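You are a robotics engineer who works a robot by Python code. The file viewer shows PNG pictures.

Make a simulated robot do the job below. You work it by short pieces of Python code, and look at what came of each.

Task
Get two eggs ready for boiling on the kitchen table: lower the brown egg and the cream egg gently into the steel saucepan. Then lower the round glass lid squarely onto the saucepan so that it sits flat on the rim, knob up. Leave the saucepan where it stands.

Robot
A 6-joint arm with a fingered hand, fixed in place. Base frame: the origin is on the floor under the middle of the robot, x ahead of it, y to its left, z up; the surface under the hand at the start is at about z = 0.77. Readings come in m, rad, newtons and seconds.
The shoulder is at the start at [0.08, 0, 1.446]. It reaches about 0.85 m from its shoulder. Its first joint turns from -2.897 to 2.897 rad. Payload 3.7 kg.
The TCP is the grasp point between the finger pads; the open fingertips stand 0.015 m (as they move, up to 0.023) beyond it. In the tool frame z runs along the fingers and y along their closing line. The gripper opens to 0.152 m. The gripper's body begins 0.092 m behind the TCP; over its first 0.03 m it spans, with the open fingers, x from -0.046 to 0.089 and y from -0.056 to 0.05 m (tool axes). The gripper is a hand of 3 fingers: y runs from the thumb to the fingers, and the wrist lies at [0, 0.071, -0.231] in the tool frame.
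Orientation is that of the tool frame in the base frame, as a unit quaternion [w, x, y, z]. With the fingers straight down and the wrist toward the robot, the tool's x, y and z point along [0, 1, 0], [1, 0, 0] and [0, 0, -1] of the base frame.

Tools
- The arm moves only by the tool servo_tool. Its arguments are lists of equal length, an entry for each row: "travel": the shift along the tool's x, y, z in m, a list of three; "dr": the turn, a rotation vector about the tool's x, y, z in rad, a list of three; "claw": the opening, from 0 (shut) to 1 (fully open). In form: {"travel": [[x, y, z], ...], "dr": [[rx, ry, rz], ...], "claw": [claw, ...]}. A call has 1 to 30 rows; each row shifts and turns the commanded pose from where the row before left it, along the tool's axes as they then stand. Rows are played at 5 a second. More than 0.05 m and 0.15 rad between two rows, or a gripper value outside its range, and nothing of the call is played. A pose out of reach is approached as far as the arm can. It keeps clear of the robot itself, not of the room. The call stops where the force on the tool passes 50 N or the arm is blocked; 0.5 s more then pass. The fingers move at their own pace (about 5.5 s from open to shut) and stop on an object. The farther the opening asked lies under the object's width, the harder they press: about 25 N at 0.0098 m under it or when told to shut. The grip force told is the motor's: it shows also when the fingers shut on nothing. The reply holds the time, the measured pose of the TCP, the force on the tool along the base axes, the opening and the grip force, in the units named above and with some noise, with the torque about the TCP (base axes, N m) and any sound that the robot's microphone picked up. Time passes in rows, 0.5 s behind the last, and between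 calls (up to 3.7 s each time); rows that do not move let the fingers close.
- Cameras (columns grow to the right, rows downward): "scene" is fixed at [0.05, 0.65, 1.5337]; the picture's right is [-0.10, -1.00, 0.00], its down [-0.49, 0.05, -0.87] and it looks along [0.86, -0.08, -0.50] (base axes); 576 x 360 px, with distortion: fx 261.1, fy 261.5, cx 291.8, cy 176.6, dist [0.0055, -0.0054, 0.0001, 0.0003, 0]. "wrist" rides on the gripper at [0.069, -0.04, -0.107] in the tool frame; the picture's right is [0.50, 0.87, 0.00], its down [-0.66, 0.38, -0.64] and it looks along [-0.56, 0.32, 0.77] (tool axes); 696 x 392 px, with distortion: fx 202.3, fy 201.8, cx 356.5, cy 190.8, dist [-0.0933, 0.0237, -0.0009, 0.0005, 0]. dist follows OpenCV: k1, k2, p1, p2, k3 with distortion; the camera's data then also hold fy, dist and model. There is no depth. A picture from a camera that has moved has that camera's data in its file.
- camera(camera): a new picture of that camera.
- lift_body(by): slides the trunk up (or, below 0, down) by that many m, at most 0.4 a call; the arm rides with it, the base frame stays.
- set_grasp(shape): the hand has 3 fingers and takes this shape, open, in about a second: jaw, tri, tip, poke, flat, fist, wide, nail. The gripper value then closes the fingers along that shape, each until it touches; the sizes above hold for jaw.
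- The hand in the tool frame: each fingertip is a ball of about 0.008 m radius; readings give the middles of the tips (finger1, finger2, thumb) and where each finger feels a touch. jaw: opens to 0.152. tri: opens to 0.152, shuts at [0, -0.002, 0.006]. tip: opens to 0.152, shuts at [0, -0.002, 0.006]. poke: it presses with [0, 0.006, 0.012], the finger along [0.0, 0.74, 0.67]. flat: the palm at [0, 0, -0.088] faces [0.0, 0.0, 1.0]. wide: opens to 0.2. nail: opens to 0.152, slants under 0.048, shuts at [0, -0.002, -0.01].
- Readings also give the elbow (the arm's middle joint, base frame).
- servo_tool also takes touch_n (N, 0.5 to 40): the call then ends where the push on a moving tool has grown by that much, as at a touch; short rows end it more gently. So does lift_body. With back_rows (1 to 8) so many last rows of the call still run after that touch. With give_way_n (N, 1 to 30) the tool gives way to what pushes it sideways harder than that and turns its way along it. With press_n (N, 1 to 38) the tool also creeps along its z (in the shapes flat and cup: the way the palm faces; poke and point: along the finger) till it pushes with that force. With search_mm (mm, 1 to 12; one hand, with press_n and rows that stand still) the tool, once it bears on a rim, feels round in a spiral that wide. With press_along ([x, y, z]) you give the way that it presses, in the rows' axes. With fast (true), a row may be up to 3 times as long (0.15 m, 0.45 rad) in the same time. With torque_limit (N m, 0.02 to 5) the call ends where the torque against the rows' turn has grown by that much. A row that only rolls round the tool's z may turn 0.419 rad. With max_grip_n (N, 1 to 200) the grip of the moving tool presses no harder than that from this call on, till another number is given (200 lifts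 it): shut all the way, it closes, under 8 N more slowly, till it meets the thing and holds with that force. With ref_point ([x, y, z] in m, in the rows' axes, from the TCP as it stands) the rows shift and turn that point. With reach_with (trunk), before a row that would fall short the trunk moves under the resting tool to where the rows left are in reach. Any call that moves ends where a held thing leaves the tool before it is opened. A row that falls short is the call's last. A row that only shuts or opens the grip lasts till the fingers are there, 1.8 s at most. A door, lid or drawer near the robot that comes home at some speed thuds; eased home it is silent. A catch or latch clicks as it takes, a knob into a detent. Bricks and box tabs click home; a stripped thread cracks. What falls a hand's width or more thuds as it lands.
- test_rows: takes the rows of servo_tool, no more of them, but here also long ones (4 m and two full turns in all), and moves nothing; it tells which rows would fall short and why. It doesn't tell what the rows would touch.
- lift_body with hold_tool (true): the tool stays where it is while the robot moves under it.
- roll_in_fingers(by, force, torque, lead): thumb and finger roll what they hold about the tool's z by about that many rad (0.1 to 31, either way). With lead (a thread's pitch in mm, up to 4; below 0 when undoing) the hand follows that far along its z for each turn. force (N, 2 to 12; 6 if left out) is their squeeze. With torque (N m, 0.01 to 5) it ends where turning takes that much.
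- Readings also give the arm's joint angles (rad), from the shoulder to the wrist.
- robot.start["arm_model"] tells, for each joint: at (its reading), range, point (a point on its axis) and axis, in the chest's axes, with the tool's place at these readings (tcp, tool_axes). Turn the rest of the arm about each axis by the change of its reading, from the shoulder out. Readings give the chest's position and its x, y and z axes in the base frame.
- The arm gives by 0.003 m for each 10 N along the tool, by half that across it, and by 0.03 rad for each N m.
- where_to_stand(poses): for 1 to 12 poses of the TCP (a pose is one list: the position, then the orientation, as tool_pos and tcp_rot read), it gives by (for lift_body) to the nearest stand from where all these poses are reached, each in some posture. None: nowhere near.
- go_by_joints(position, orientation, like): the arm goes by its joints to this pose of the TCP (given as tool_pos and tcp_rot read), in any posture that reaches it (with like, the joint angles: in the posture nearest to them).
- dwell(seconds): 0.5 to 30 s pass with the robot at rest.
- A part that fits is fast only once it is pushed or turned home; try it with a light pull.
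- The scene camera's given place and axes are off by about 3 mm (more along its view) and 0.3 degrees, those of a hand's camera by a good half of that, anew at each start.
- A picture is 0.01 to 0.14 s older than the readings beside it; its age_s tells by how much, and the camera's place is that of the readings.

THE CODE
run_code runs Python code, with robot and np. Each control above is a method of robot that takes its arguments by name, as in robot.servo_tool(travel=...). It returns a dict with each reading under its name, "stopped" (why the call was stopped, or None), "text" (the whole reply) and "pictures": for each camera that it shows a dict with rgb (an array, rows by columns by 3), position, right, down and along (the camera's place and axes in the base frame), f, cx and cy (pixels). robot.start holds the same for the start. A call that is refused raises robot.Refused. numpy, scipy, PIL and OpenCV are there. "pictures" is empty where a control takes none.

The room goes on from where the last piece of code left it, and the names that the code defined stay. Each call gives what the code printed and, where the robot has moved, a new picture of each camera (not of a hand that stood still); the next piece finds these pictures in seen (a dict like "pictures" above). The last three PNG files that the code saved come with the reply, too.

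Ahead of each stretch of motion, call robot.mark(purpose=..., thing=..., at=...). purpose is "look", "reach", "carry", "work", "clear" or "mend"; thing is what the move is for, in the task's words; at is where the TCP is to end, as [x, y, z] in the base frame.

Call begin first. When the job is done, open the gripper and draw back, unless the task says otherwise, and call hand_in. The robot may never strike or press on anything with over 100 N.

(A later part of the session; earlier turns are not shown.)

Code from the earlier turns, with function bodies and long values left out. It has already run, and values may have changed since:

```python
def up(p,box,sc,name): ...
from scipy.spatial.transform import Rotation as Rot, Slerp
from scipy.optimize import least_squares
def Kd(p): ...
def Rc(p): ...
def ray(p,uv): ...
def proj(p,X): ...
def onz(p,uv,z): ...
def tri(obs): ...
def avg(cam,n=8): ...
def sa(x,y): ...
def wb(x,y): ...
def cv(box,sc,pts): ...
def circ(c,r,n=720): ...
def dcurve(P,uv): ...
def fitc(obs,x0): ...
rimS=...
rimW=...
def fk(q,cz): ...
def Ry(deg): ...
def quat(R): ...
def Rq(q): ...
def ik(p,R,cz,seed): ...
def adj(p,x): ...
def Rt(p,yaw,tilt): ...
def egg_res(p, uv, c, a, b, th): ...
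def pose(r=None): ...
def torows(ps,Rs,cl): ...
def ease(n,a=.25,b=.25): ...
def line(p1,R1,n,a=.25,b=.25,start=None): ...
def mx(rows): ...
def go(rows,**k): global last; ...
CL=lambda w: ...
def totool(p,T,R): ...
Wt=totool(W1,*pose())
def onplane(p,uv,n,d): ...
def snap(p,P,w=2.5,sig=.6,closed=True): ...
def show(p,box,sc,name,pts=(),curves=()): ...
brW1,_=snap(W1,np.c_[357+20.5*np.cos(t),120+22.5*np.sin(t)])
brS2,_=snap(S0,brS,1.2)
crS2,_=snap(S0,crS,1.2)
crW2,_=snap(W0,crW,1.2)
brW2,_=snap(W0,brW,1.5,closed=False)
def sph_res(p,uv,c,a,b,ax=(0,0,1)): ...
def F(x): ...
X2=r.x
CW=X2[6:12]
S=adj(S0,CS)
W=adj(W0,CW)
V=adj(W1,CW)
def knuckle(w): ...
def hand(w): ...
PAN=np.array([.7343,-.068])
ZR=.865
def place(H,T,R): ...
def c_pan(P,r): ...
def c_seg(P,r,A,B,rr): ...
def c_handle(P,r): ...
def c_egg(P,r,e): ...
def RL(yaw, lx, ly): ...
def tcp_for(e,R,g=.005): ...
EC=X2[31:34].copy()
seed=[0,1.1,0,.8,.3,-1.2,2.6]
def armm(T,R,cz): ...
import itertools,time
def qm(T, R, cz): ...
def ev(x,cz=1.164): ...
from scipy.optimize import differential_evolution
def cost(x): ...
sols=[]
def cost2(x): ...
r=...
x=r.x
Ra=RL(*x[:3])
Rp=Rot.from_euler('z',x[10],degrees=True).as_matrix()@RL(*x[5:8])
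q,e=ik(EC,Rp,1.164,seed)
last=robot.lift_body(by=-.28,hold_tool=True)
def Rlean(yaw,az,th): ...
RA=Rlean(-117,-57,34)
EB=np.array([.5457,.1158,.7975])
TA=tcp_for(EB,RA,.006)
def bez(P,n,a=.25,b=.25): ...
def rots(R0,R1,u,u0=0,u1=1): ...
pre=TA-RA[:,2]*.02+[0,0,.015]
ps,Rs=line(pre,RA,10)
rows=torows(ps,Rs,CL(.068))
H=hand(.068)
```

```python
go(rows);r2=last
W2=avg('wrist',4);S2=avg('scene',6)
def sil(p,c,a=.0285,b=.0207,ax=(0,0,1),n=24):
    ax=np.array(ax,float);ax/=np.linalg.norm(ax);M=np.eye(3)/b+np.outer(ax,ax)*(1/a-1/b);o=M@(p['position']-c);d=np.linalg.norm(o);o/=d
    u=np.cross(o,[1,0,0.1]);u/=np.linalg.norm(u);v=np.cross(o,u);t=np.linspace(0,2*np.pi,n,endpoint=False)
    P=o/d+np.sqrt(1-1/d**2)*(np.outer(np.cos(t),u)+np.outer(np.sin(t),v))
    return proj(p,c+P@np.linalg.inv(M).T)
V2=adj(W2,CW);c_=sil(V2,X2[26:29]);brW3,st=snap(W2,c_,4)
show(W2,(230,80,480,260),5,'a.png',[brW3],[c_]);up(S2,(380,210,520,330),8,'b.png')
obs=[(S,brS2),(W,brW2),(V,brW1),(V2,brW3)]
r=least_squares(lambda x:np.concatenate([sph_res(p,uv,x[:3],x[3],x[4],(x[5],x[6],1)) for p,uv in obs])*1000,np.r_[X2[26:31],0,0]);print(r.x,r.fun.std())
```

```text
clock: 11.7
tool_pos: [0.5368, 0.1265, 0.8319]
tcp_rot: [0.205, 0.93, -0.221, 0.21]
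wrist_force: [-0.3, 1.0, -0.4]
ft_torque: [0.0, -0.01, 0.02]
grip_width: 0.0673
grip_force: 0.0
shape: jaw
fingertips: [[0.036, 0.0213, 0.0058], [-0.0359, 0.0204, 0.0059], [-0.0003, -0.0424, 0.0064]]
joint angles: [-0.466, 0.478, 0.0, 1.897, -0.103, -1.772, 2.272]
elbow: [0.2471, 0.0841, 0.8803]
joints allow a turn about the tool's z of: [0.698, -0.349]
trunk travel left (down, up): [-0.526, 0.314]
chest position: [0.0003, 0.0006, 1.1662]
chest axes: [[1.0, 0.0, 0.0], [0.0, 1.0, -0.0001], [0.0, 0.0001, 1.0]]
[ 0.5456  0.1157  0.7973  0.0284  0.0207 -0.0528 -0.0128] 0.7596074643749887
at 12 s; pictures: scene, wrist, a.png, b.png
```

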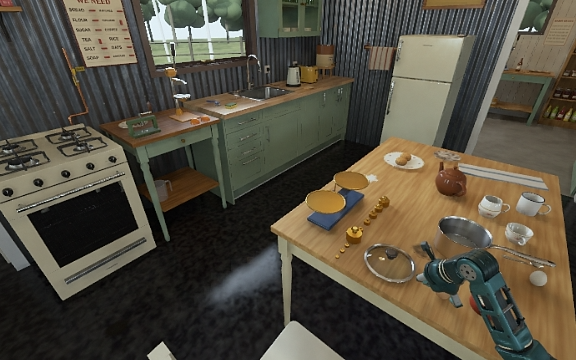

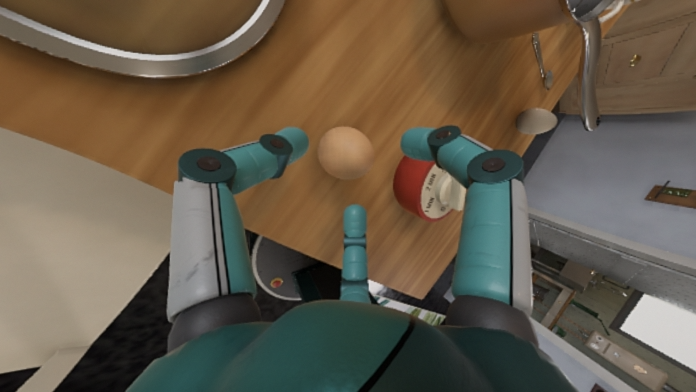

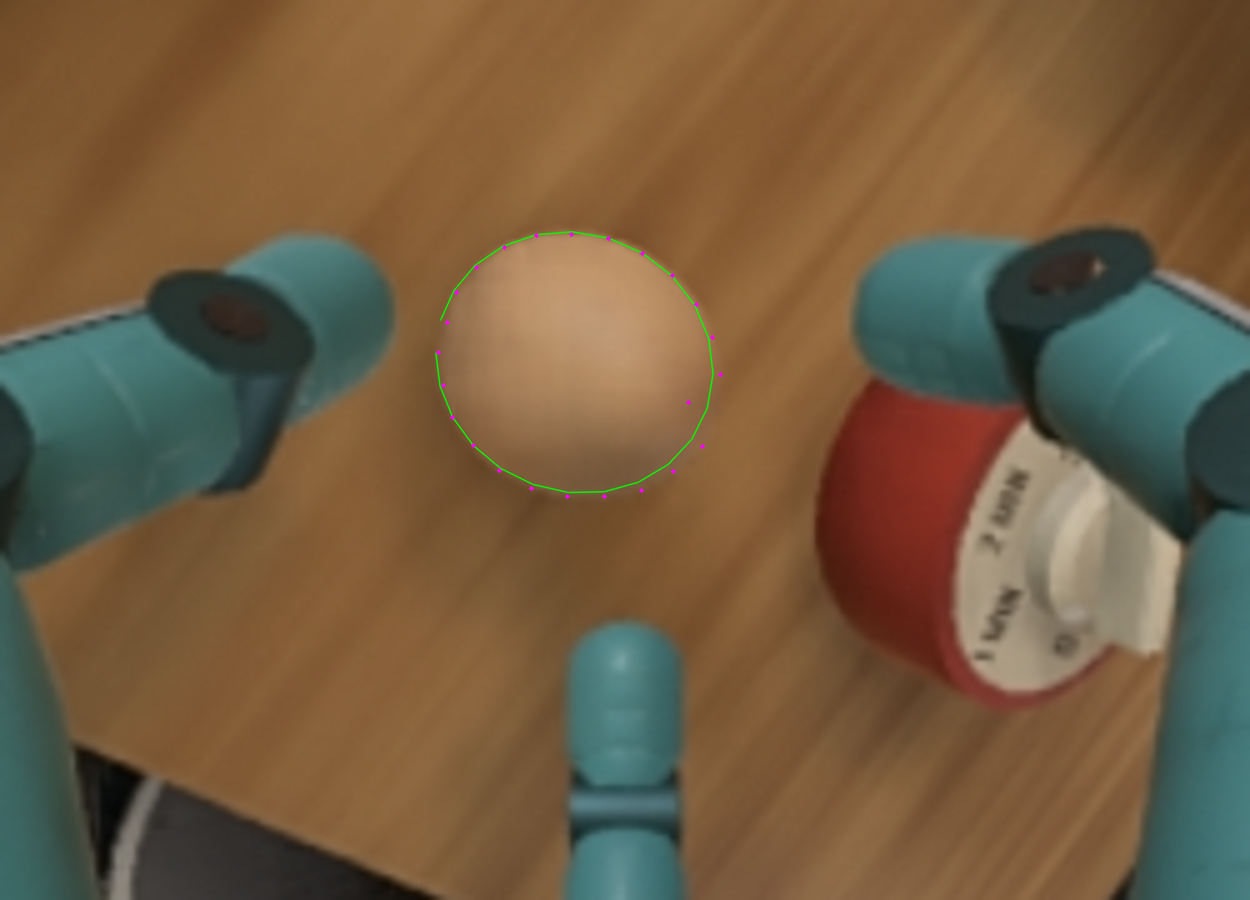

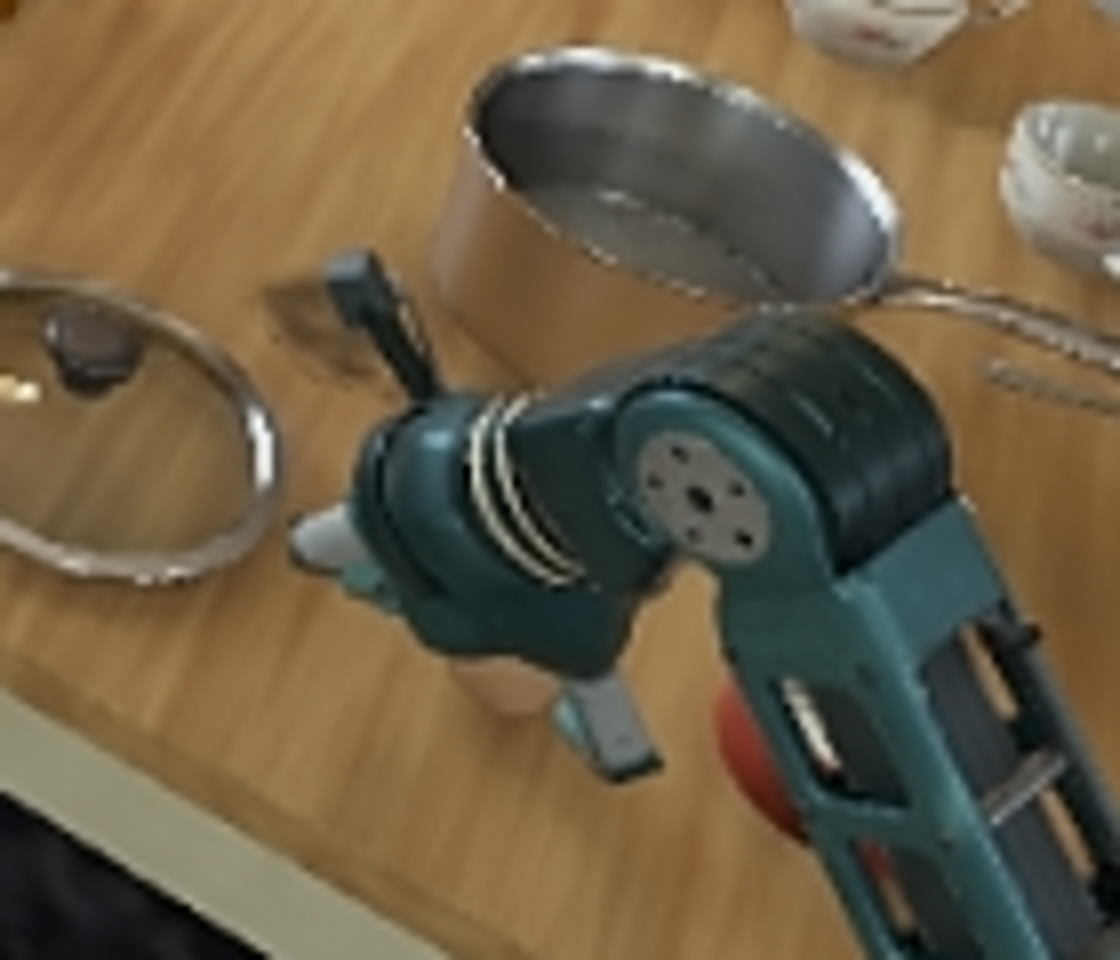

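```python
EB=np.array([.5455,.1156,.7978]);TA=tcp_for(EB,RA,.0055)
ps,Rs=line(TA,RA,7,.15,.3)
rows=torows(ps,Rs,[CL(.068)]*2+[CL(.060)]*5)
go(rows,touch_n=5)
print(TA)
if last['stopped'] is None and np.linalg.norm(pose()[0]-TA)<.003:
    def still(n,c): return dict(travel=[[0,0,0]]*n,dr=[[0,0,0]]*n,claw=[c]*n)
    go(still(2,0.0),max_grip_n=6)
W3=avg('wrist',3);up(W3,(150,60,560,320),3,'a.png')
```

```text
clock: 13.6
tool_pos: [0.544, 0.1193, 0.802]
tcp_rot: [0.2, 0.93, -0.224, 0.212]
wrist_force: [-0.6, 0.3, -0.4]
ft_torque: [0.0, 0.01, 0.01]
grip_width: 0.0579
grip_force: 0.0
shape: jaw
fingertips: [[0.0326, 0.0185, 0.0073], [-0.0327, 0.019, 0.0071], [-0.0002, -0.0395, 0.0074]]
joint angles: [-0.44, 0.428, 0.0, 1.845, -0.082, -1.658, 2.267]
elbow: [0.2358, 0.073, 0.8711]
joints allow a turn about the tool's z of: [0.698, -0.524]
trunk travel left (down, up): [-0.526, 0.314]
chest position: [0.0004, 0.0006, 1.1662]
chest axes: [[1.0, 0.0, 0.0], [0.0, 1.0, -0.0001], [0.0, 0.0001, 1.0]]
[0.5438 0.1182 0.8024]
clock: 14.9
tool_pos: [0.5439, 0.1192, 0.8018]
tcp_rot: [0.2, 0.93, -0.224, 0.212]
wrist_force: [-0.3, -0.3, 0.2]
mean force: [0.09, 0.07, 0.35]
ft_torque: [-0.02, 0.0, 0.01]
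grip_width: 0.039
grip_force: 6.1
shape: jaw
fingertips: [[0.0248, 0.0148, 0.0061], [-0.0239, 0.0132, 0.0058], [0.0001, -0.0277, 0.0064]]
touch: [[0.019, 0.011, 0.0057], [-0.0203, 0.0101, 0.008], [0.0001, -0.0217, 0.0064]]
joint angles: [-0.438, 0.428, 0.0, 1.845, -0.082, -1.658, 2.267]
elbow: [0.2358, 0.073, 0.8711]
joints allow a turn about the tool's z of: [0.698, -0.524]
trunk travel left (down, up): [-0.526, 0.314]
chest position: [0.0004, 0.0006, 1.1662]
chest axes: [[1.0, 0.0, -0.0001], [0.0, 1.0, -0.0001], [0.0001, 0.0001, 1.0]]
at 15 s; pictures: scene, wrist, a.png
```

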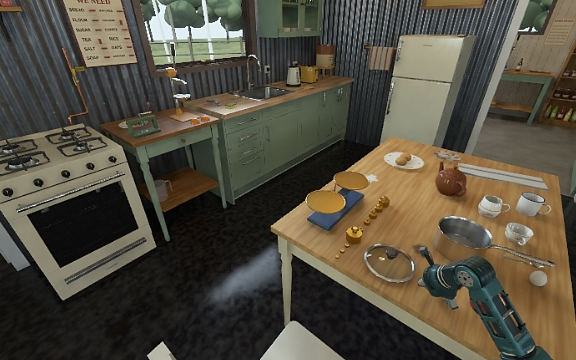

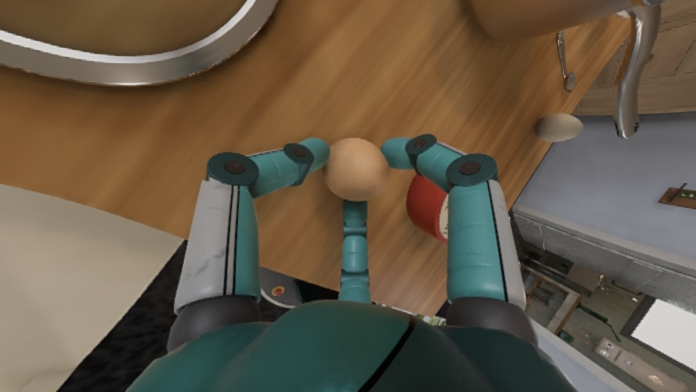

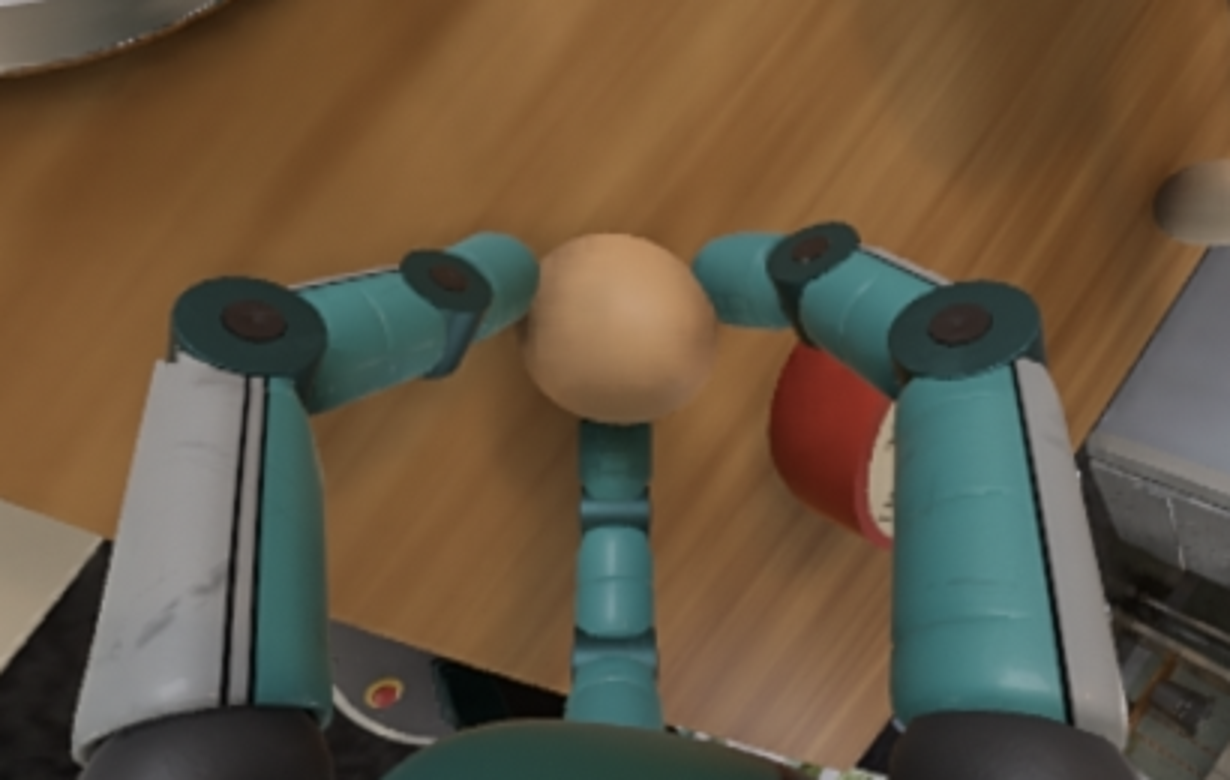

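```python
r3=last;Tg,Rg=pose()
Wt3=totool(W3,Tg,Rg);Wt3['position']=Wt['position']
print(onplane(Wt3,cv((150,60),3,[(253,321),(448,277)]),np.array([1,0,0]),.011),knuckle(.039))
e_in=Rg.T@(EB-Tg);print(e_in)
E1=np.r_[PAN+.035*np.array([np.cos(np.radians(-54)),np.sin(np.radians(-54))]),.801]
RA2=Rot.from_euler('z',3,degrees=True).as_matrix()@Rg
Tp=E1-RA2@e_in;hov=Tp+[0,0,.10]
print('pan clearance',c_pan(*place(hand(.052),Tp,RA2)))
ps,u=bez([Tg,Tg+[0,0,.11],Tg+[.03,-.03,.16],hov+[-.02,.02,.05],hov],19,.3,.25);Rs=rots(Rg,RA2,u)
def c_panout(P,r):
    rad=np.linalg.norm(P[:,:2]-PAN,axis=1);return (np.hypot(np.maximum(np.abs(rad-.0835)-.0035,0),np.maximum(P[:,2]-ZR,0))-r).min()
He=np.r_[hand(.04),[[*e_in,.029]]]
print(min(c_panout(*place(He,p,R)) for p,R in zip(ps,Rs)))
rows=torows(ps,Rs,0.);t_=robot.test_rows(**rows)['text'];print(mx(rows),t_)
if t_.startswith('every'):
    robot.mark(purpose='carry',thing='brown egg',at=Tp.round(3).tolist())
    go(rows);r4=last
    W4=avg('wrist',6);S4=avg('scene',4);up(W4,(0,0,696,392),2,'a.png')
```

```text
[[ 0.011  -0.061  -0.0457]
 [ 0.011  -0.0419 -0.018 ]] (array([ 0.0597, -0.045 ]), array([0.0275, 0.006 ]))
[0.0006 0.001  0.0055]
pan clearance 0.00931924983632363
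0.028628118136895652
(np.float64(0.0283), np.float64(0.004), 19) every row is in reach
fingertips at the last pose, as now bent (base frame): [[0.768, -0.114, 0.917], [0.729, -0.101, 0.894], [0.768, -0.072, 0.894]]
clock: 19.2
tool_pos: [0.7524, -0.093, 0.9058]
tcp_rot: [0.195, 0.936, -0.198, 0.217]
wrist_force: [0.9, 0.4, -0.5]
ft_torque: [0.0, -0.01, -0.01]
grip_width: 0.039
grip_force: 5.4
shape: jaw
fingertips: [[0.0248, 0.0148, 0.0061], [-0.0239, 0.0132, 0.0058], [0.0001, -0.0277, 0.0064]]
touch: [[0.0194, 0.0117, 0.0047], [-0.0194, 0.0099, 0.0086], [-0.0002, -0.0217, 0.0073]]
joint angles: [0.086, 1.073, 0.0, 0.949, 0.248, -1.454, 1.766]
elbow: [0.3967, -0.026, 1.0334]
joints allow a turn about the tool's z of: [1.047, -0.524]
trunk travel left (down, up): [-0.526, 0.314]
chest position: [0.0004, 0.0005, 1.1662]
chest axes: [[1.0, 0.0, -0.0001], [0.0, 1.0, 0.0], [0.0001, 0.0, 1.0]]
at 19 s; pictures: scene, wrist, a.png
```

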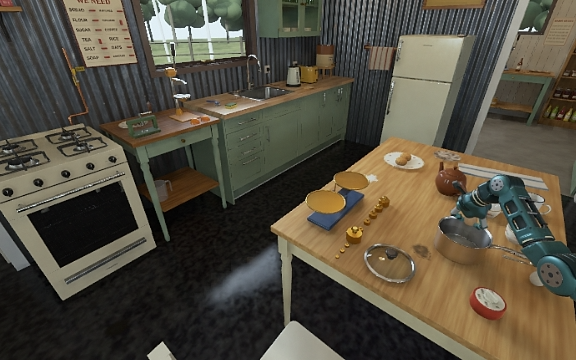

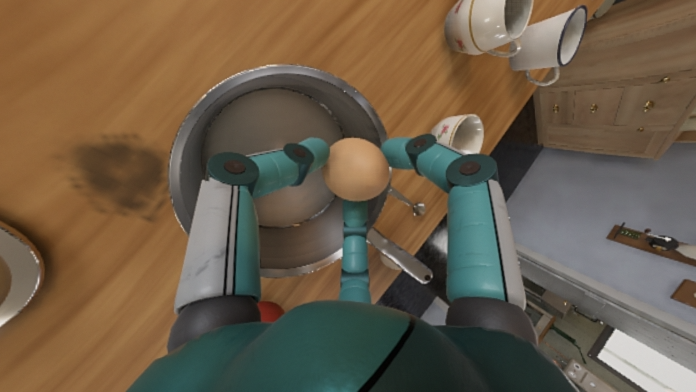

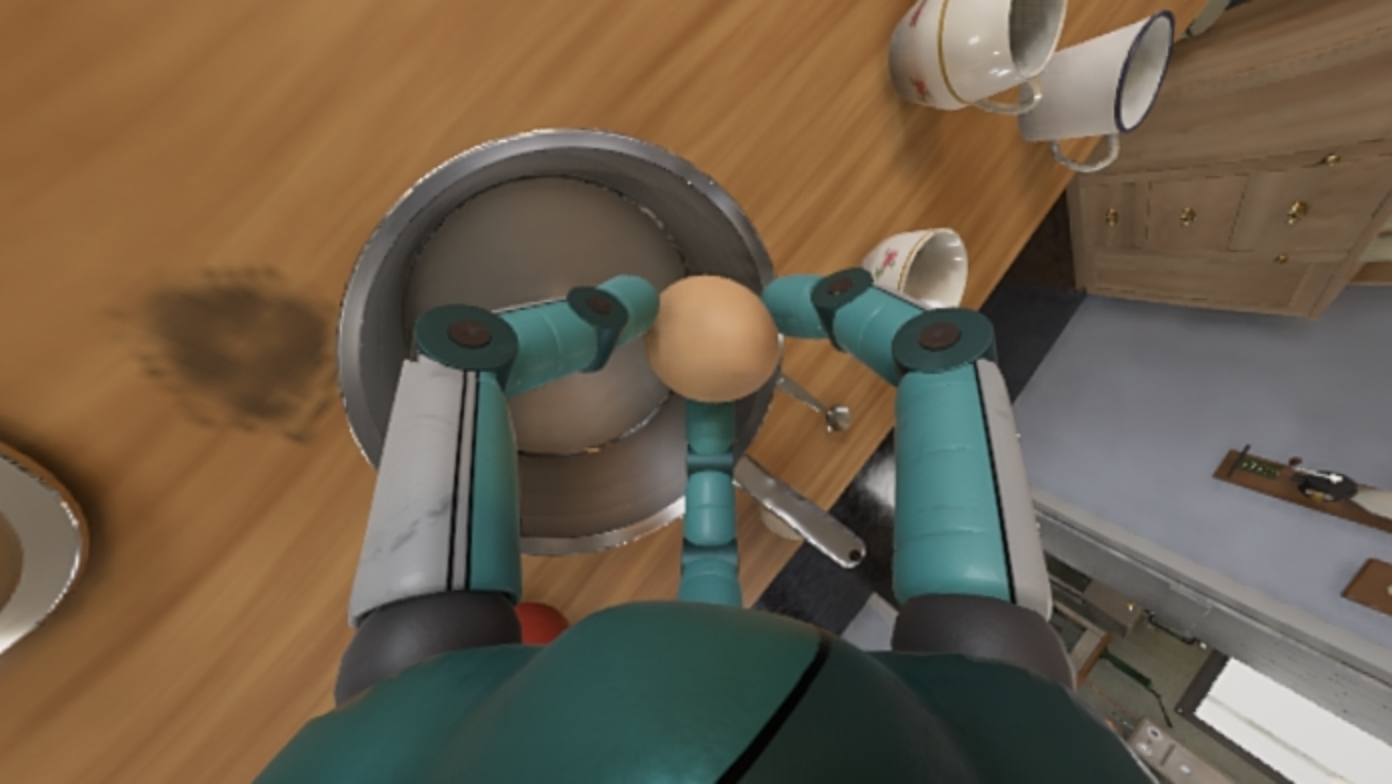

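```python
V4=adj(W4,CW);V3=adj(W3,CW)
rimW4=cv((0,0),2,[(368,458),(348,418),(337,365),(339,315),(355,262),(385,213),(425,175),(470,148),(520,132),(570,128),(620,135),(665,151),(705,174),(740,205),(765,245)])
rimW4b=cv((0,0),2,[(530,554),(570,554),(610,547),(650,533),(680,517)])
rimW4c=cv((0,0),2,[(748,448),(765,415),(778,385)])
rimW4=np.r_[snap(W4,rimW4,1,closed=False)[0],snap(W4,rimW4b,1,closed=False)[0],snap(W4,rimW4c,1,closed=False)[0]]
botW4=cv((0,0),2,[(409,290),(420,250),(447,215),(490,187),(540,176),(585,180),(630,200),(665,230),(685,265),(660,410),(625,437),(592,450),(555,455),(525,452)])
rimS2=cv((380,210),8,[(465,125),(480,82),(520,55),(580,45),(650,53),(720,78),(790,118),(850,163),(890,210),(900,250),(882,288),(830,307),(700,296),(610,262),(545,222),(490,175)])
print(fitc([(S,rimS2),(W,rimW),(V4,rimW4)],[*PAN,.865,.087]))
print(fitc([(S,rimS),(W,rimW),(V4,rimW4)],[*PAN,.865,.087]))
for z in(.772,.775,.778,.781):
    r=least_squares(lambda x:dcurve(proj(V4,circ([x[0],x[1],z],x[2])),botW4),[*PAN,.078],x_scale=.001);print(z,r.x,r.fun.std())
botW=cv((270,140),6,[(812,508),(860,522),(950,529),(1040,520),(1105,498),(1180,460),(1240,408)])
print(fitc([(W,botW),(V4,botW4)],[*PAN,.775,.078]))
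show(W4,(155,50,445,300),4,'a.png',[rimW4,botW4],[proj(V4,circ([*PAN,ZR],.087)),proj(V4,circ([*PAN,ZR-.004],.08))])
up(W3,(456,0,696,160),6,'b.png');up(W2,(426,0,666,160),6,'c.png')
```

```text
(array([ 0.7371, -0.07  ,  0.8632,  0.0887]), array([ 0.2, -0.3,  0.1,  0.5,  0.5, -0. , -0.8, -0.9, -0.5, -0.1,  0.7,  0.6,  0.4,  0.2, -0.1,  0.3,  0.2,  0. ,  0.2,  0.3, -0.2, -0.2, -0.8, -0.6, -0.7,
       -0.1, -0. , -0.9, -1. ,  0.1,  0.1, -1.1, -1. , -0.6,  0.7,  0.8,  0.9,  0.4, -0.4, -0.7,  0. ,  0.3,  0.7, -0.2,  1.3,  0.5, -0.3,  0.8,  1.1, -0.3,
       -0.4, -0.1]))
(array([ 0.7371, -0.07  ,  0.8633,  0.0887]), array([-0.3, -0.3,  0. ,  0.1,  0.1, -0.1, -0.1, -1.2, -0.5, -0.6, -0.7, -0.3, -0.3, -0.5, -0.9,  0.2,  0.1,  0.3,  0.3, -0.1, -0.1, -0.7, -0.5, -0.6, -0. ,
        0. , -0.9, -1. ,  0.1,  0.1, -1.1, -1. , -0.6,  0.7,  0.8,  0.9,  0.4, -0.3, -0.6,  0.1,  0.3,  0.7, -0.1,  1.3,  0.5, -0.3,  0.8,  1.1, -0.3, -0.4,
       -0. ]))
0.772 [ 0.7357 -0.071   0.0845] 0.5023634808859363
0.775 [ 0.7364 -0.0706  0.0835] 0.5023634809340327
0.778 [ 0.7371 -0.0701  0.0824] 0.5023634809886498
0.781 [ 0.7378 -0.0696  0.0814] 0.5023634809864408
(array([ 0.7366, -0.0704,  0.7759,  0.0831]), array([ 0.3, -0.2, -0.6, -0. , -0. ,  0.4,  0.2, -1.2,  0.4,  0.5,  0.5,  0.1,  0.1, -0.5, -0.1, -0.6,  0.6,  0.5,  0.2, -0. , -0.4]))
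at 19 s; pictures: a.png, b.png, c.png
```

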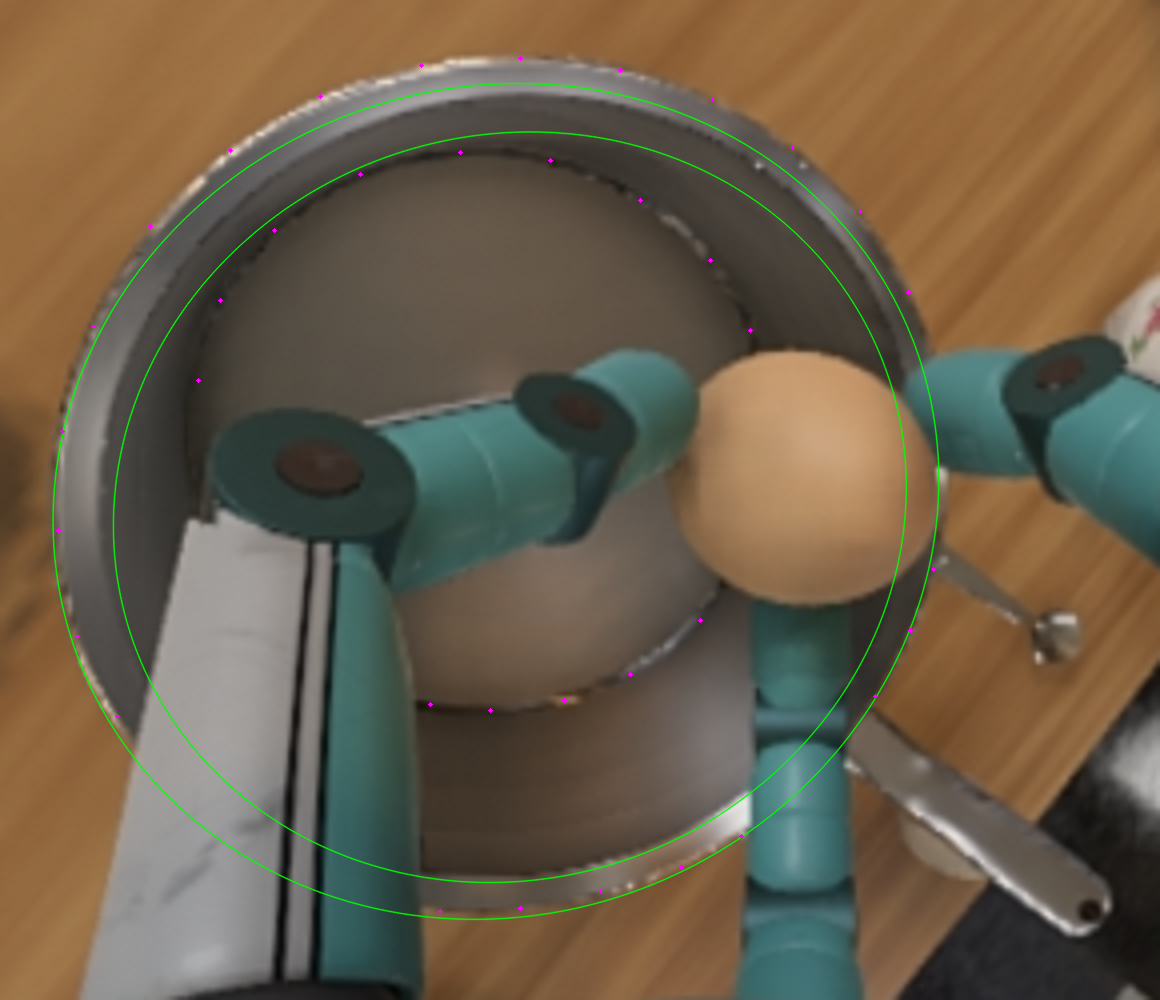

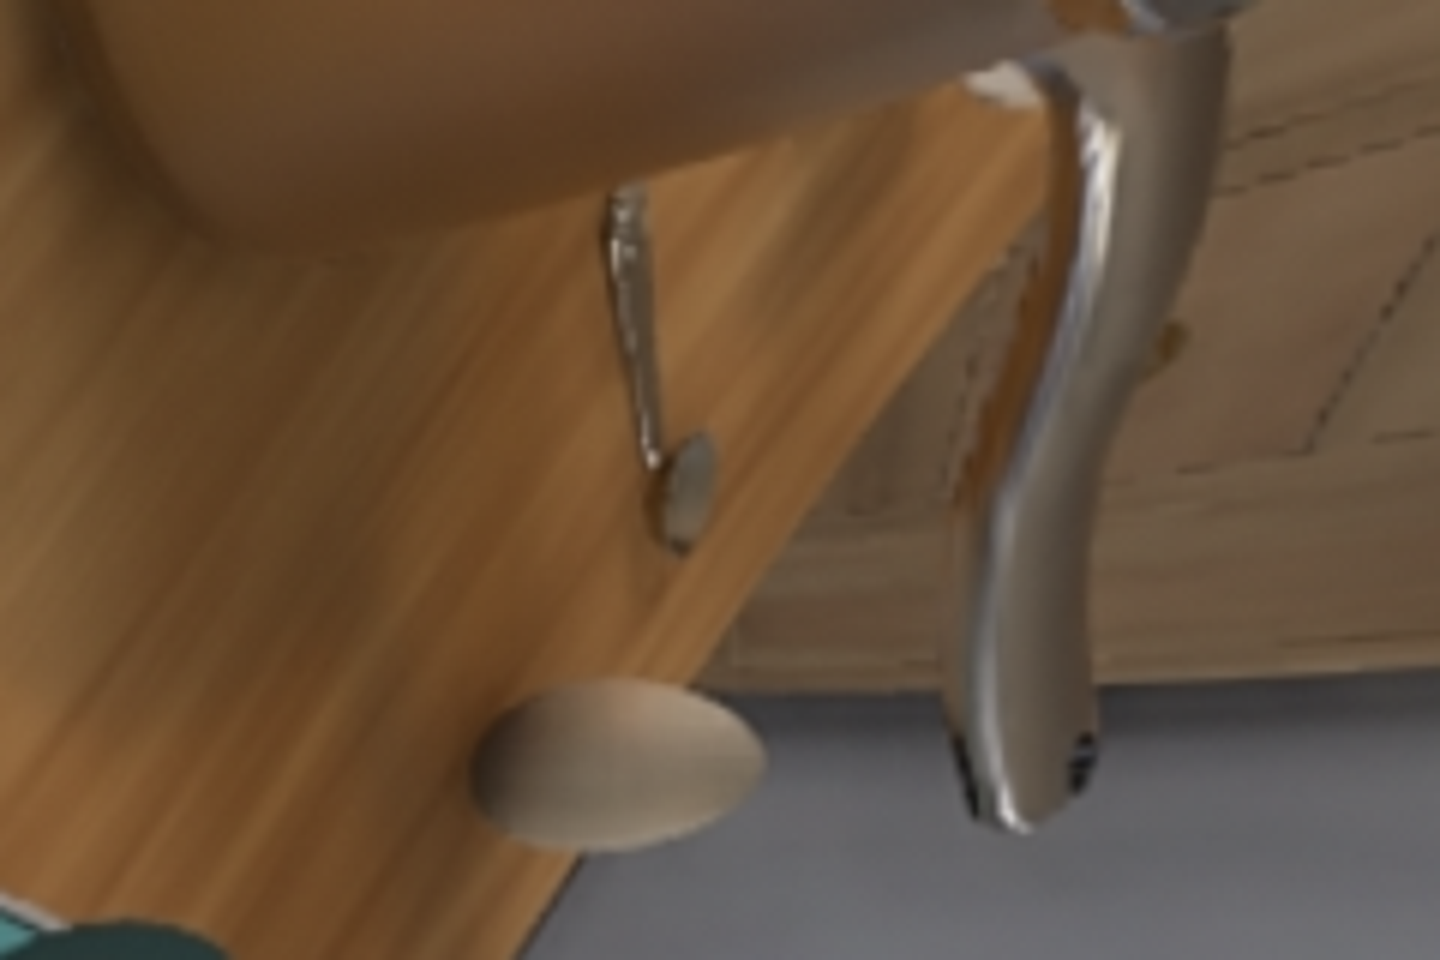

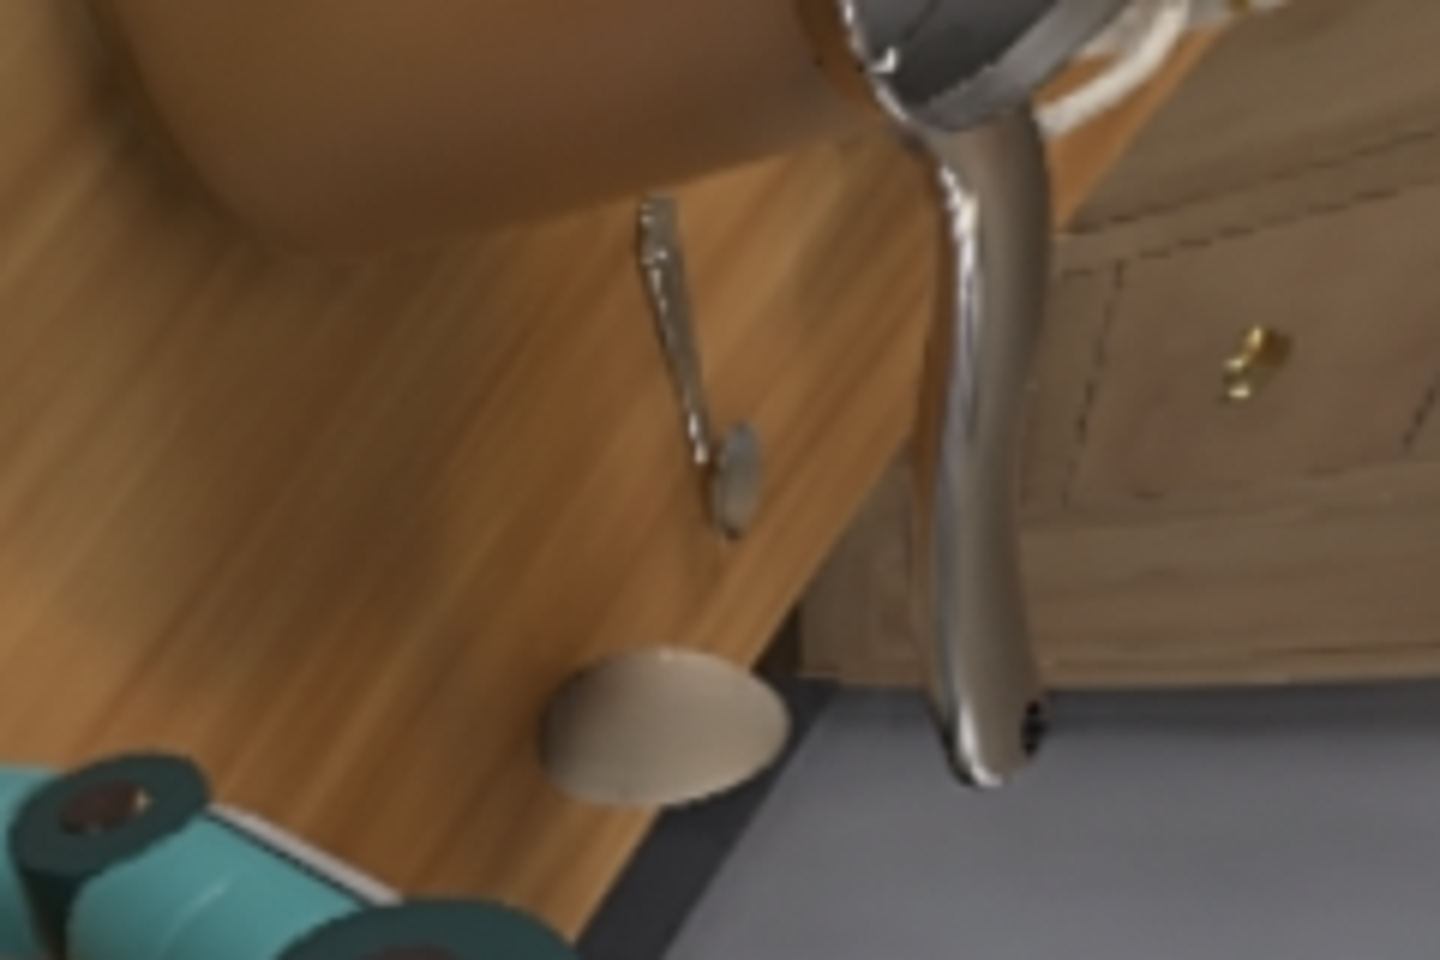

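```python
PAN=np.array([.7368,-.070]);RIN=.082;ZR=.864
Tn,Rn=pose()
for d in(.035,.038,.040,.042):
    E1=np.r_[PAN+d*np.array([np.cos(np.radians(-55)),np.sin(np.radians(-55))]),.803];Tp=E1-Rn@e_in
    print(d,[round(min(c_pan(*place(hand(w),Tp+[0,0,z],Rn)) for z in np.arange(0,.1,.005)),4) for w in(.042,.055)])
E1=np.r_[PAN+.0375*np.array([np.cos(np.radians(-55)),np.sin(np.radians(-55))]),.803];Tp=E1-Rn@e_in;print(Tp)
ps,Rs=line(Tp+[0,0,.008],Rn,10,.2,.45)
go(torows(ps,Rs,0.))
def down(steps,c):
    T,R=pose();return dict(travel=[(R.T@np.array([0,0,-s_])).tolist() for s_ in steps],dr=[[0,0,0]]*len(steps),claw=[c]*len(steps))
if last['stopped'] is None and np.linalg.norm(last['wrist_force'])<3:
    go(down([.0015]*3+[.001]*10,0.),touch_n=1.5)
r5=last;W5=avg('wrist',4);up(W5,(0,0,696,392),2,'a.png')
```

```text
0.035 [np.float64(0.0154), np.float64(0.0101)]
0.038 [np.float64(0.0124), np.float64(0.0071)]
0.04 [np.float64(0.0104), np.float64(0.0051)]
0.042 [np.float64(0.0084), np.float64(0.0031)]
[ 0.7565 -0.0972  0.807 ]
clock: 21.7
tool_pos: [0.7573, -0.0965, 0.8163]
tcp_rot: [0.195, 0.936, -0.198, 0.217]
wrist_force: [-0.6, 0.4, -0.7]
ft_torque: [0.0, 0.03, 0.0]
grip_width: 0.0389
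grip_force: 5.7
shape: jaw
fingertips: [[0.0248, 0.0148, 0.0061], [-0.0239, 0.0132, 0.0058], [0.0001, -0.0277, 0.0064]]
touch: [[0.0189, 0.0111, 0.0045], [-0.0206, 0.0097, 0.0081], [0.0002, -0.0219, 0.0069]]
joint angles: [0.093, 1.012, 0.0, 0.733, 0.269, -1.185, 1.686]
elbow: [0.3853, -0.028, 1.0159]
joints allow a turn about the tool's z of: [1.047, -0.349]
trunk travel left (down, up): [-0.526, 0.314]
chest position: [0.0005, 0.0005, 1.1662]
chest axes: [[1.0, 0.0, -0.0002], [0.0, 1.0, 0.0], [0.0002, 0.0, 1.0]]
clock: 24.1
tool_pos: [0.7567, -0.0963, 0.8081]
tcp_rot: [0.195, 0.936, -0.198, 0.217]
wrist_force: [-0.2, 0.3, 1.1]
ft_torque: [-0.01, -0.01, 0.03]
grip_width: 0.0385
grip_force: 5.8
shape: jaw
fingertips: [[0.0248, 0.0148, 0.0061], [-0.0239, 0.0132, 0.0058], [0.0002, -0.0271, 0.0061]]
touch: [[0.0195, 0.0114, 0.0052], [-0.0193, 0.0103, 0.0081], [-0.0004, -0.0204, 0.007]]
joint angles: [0.091, 1.012, 0.0, 0.7, 0.272, -1.155, 1.677]
elbow: [0.3853, -0.028, 1.0159]
joints allow a turn about the tool's z of: [1.047, -0.175]
trunk travel left (down, up): [-0.528, 0.312]
chest position: [0.0002, 0.0005, 1.1662]
chest axes: [[1.0, 0.0, 0.0001], [0.0, 1.0, 0.0], [-0.0001, 0.0, 1.0]]
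stopped in row 10: the force on the tool changed by as much as was asked; the commanded pose now lies on the row's line, as far along as the tool got
at 24 s; pictures: scene, wrist, a.png
```

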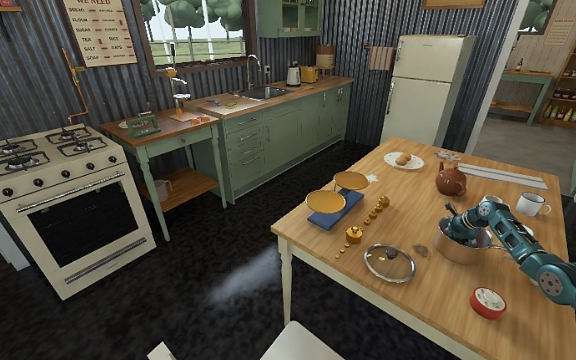

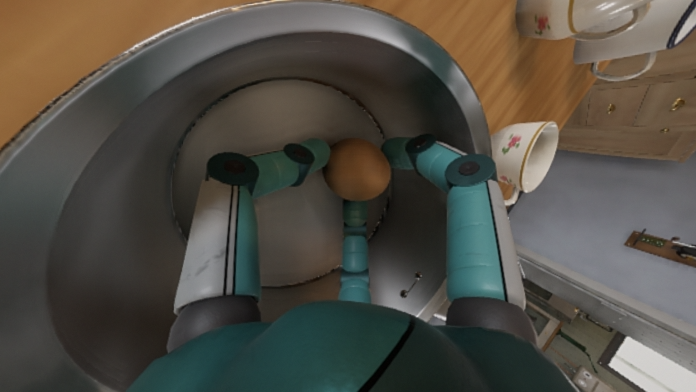

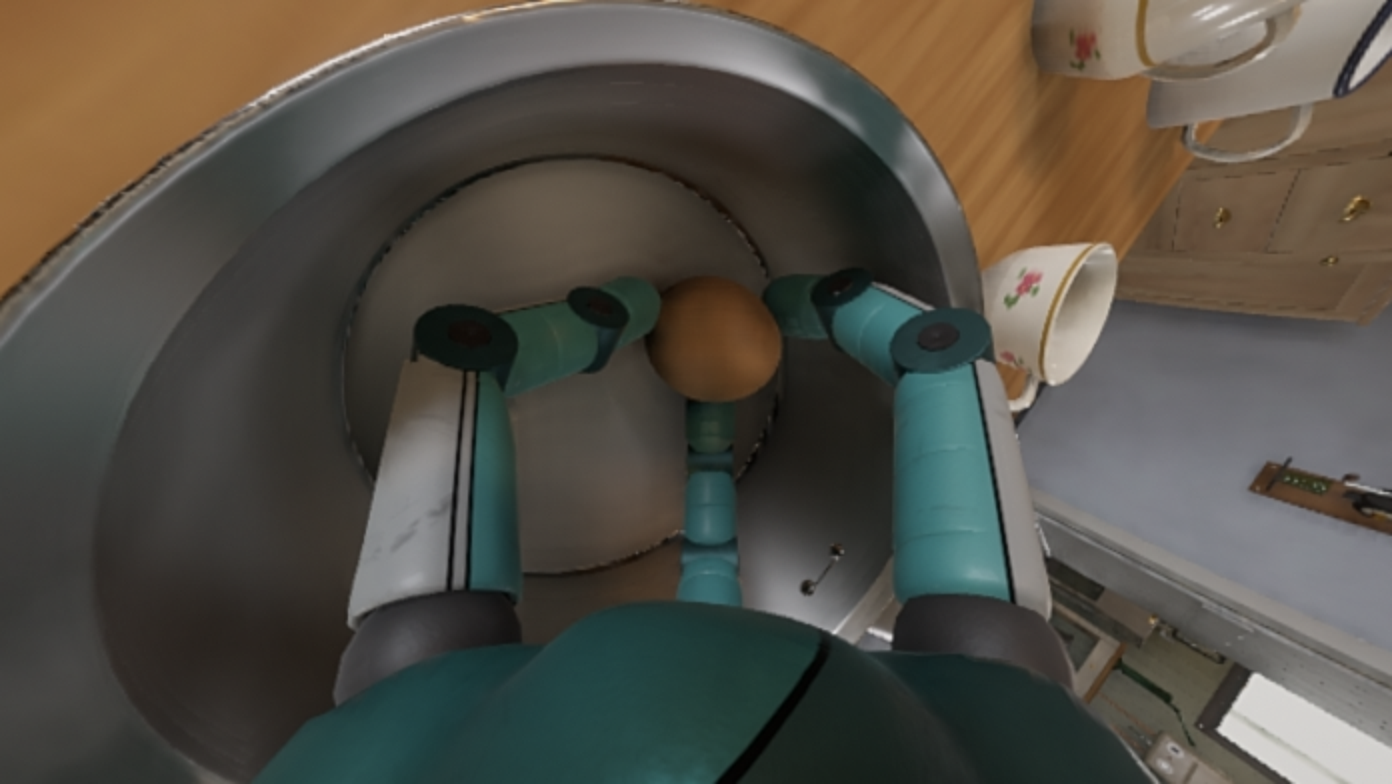

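```python
V5=adj(W5,CW)
crW2b,_=snap(W2,cv((426,0),6,[(540,735),(560,685),(610,655),(670,647),(730,658),(775,688),(792,725),(775,762),(730,792),(670,806),(610,803),(560,778)]),1,closed=True)
crW3,_=snap(W3,cv((456,0),6,[(470,770),(490,722),(545,688),(615,677),(690,688),(745,720),(768,762),(745,803),(690,835),(615,852),(545,845),(492,816)]),1,closed=True)
obs=[(S,crS2),(W,crW2),(V2,crW2b),(V3,crW3)]
r=least_squares(lambda x:np.concatenate([sph_res(p,uv,x[:3],x[3],x[4],(x[5],x[6],1)) for p,uv in obs])*1000,np.r_[X2[31:36],0,0]);print('cream',r.x,r.fun.std())
print('hole',tri([(S,cv((420,200),9,[(1180,560)])[0]),(W,cv((270,140),6,[(152,757)])[0]),(V2,cv((426,0),6,[(1034,727)])[0]),(V3,cv((456,0),6,[(1083,765)])[0]),(V4,cv((155,50),4,[(1089,911)])[0])]))
print('tip',tri([(S,cv((420,200),9,[(1215,588)])[0]),(W,cv((270,140),6,[(102,745)])[0]),(V2,cv((426,0),6,[(985,783)])[0]),(V3,cv((456,0),6,[(1015,830)])[0]),(V4,cv((155,50),4,[(1082,934)])[0])]))
print('outline',onz(V4,cv((155,50),4,[(1062,929),(1082,935),(1103,925),(1111,903),(1100,880),(960,850),(990,795),(850,765),(875,715)]),.863))
print('rivets',onz(V5,[wb(838,551),wb(808,588)],.845))
rimW5,_=snap(W5,cv((0,0),2,[(20,277),(100,205),(200,135),(300,77),(400,33),(480,11),(760,18),(830,52),(890,100),(940,162),(970,225),(983,285)]),1,closed=False)
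inW5,_=snap(W5,cv((0,0),2,[(100,620),(95,520),(120,420),(175,320),(260,225),(360,148),(460,97),(560,68),(660,64),(750,84),(830,125),(895,190),(935,260)]),1.5,closed=False)
print(fitc([(S,rimS2),(W,rimW),(V4,rimW4),(V5,rimW5)],[*PAN,.865,.087]))
r=least_squares(lambda x:dcurve(proj(V5,circ([*PAN,x[0]],x[1])),inW5),[.855,.083],x_scale=.001);print(r.x,r.fun.round(1))
```

```text
cream [ 0.5594 -0.2327  0.7978  0.0297  0.0209 -0.0187  0.1324] 0.8625214946190012
hole (array([ 0.5631, -0.2436,  0.869 ]), [array([-0.4, -0.3]), array([-0.4,  0.5]), array([-1.3, -0.2]), array([-1.4,  0.5]), array([0.7, 0.6])])
tip (array([ 0.55  , -0.2453,  0.8667]), [array([-0.3,  0.2]), array([ 0. , -0.7]), array([ 0.6, -0.1]), array([0.8, 0.3]), array([ 0.7, -0.2])])
outline [[ 0.5537 -0.2358  0.863 ]
 [ 0.5439 -0.2489  0.863 ]
 [ 0.5432 -0.2611  0.863 ]
 [ 0.5542 -0.263   0.863 ]
 [ 0.5709 -0.2526  0.863 ]
 [ 0.6167 -0.1776  0.863 ]
 [ 0.6349 -0.1875  0.863 ]
 [ 0.6638 -0.1339  0.863 ]
 [ 0.6777 -0.1411  0.863 ]]
rivets [[ 0.688  -0.1321  0.845 ]
 [ 0.676  -0.1196  0.845 ]]
(array([ 0.7367, -0.0706,  0.8645,  0.0887]), array([ 0.6, -0.2, -0. ,  0.3,  0.3, -0.3, -1.1, -1.2, -0.9, -0.4,  0.7,  0.7,  0.7,  0.5,  0.3,  0.6,  1.2,  1. ,  1.1,  1.1,  0.5,  0.4, -0.4, -0.7, -1.4,
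       -0.9, -0.8, -1.7, -1.7,  0.1,  0.4, -0.5, -0.1,  0.5,  1.8,  1.8,  1.7,  1. , -0. , -0.6, -0.2, -0.2, -0. , -1.1,  0.4, -0.6, -1.5, -0.4, -0.1, -1.6,
       -1.7, -1.3,  1.1,  0.4, -1.3, -0.9, -2.4, -1.8,  0.8,  1.5,  1.6,  2. ,  1.8,  1.8]))
[0.8599 0.0827] [ 0.8  0.5 -0.4 -0.3 -0.  -0.3 -0.3  0.6  0.6 -0.2 -1.4 -2.1  0.2]
at 24 s; pictures: none, as the robot has not moved
```

```python
Tn,Rn=pose();E1=Tn+Rn@e_in
back=-Rn[:,2]*[1,1,0];back/=np.linalg.norm(back)
top=Tn+back*.008+[-.004,0,.105]
ps,u=bez([Tn,Tn+back*.011+[0,0,.025],Tn+back*.008+[0,0,.05],top],9,.45,.2)
H=hand(.055);print([(round(c_pan(*place(H,p,Rn)),4),round(c_egg(*place(H,p,Rn),E1),4)) for p in ps])
robot.mark(purpose='clear',thing='brown egg',at=top.round(3).tolist())
rows=torows([Tn]*3+ps,[Rn]*13,CL(.054))
go(rows);r6=last
W6=avg('wrist',4);up(W6,(0,0,696,392),2,'a.png')
```

```text
[(np.float64(0.0082), np.float64(0.0022)), (np.float64(0.0091), np.float64(0.0023)), (np.float64(0.0107), np.float64(0.0036)), (np.float64(0.0097), np.float64(0.0078)), (np.float64(0.0089), np.float64(0.0122)), (np.float64(0.0144), np.float64(0.0221)), (np.float64(0.0271), np.float64(0.0346)), (np.float64(0.0397), np.float64(0.0489)), (np.float64(0.0474), np.float64(0.0617)), (np.float64(0.0499), np.float64(0.0661))]
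clock: 27.7
tool_pos: [0.7479, -0.0917, 0.9133]
tcp_rot: [0.194, 0.936, -0.199, 0.217]
wrist_force: [0.6, 0.0, 1.0]
ft_torque: [-0.01, 0.03, 0.02]
grip_width: 0.0516
grip_force: 0.1
shape: jaw
fingertips: [[0.0312, 0.0188, 0.007], [-0.0311, 0.0182, 0.0066], [0.0001, -0.0344, 0.0055]]
joint angles: [0.084, 1.061, 0.0, 1.002, 0.246, -1.491, 1.777]
elbow: [0.3938, -0.0235, 1.0323]
joints allow a turn about the tool's z of: [1.047, -0.698]
trunk travel left (down, up): [-0.528, 0.312]
chest position: [0.0003, 0.0005, 1.1662]
chest axes: [[1.0, 0.0, 0.0], [0.0, 1.0, 0.0], [0.0, 0.0, 1.0]]
at 28 s; pictures: scene, wrist, a.png
```

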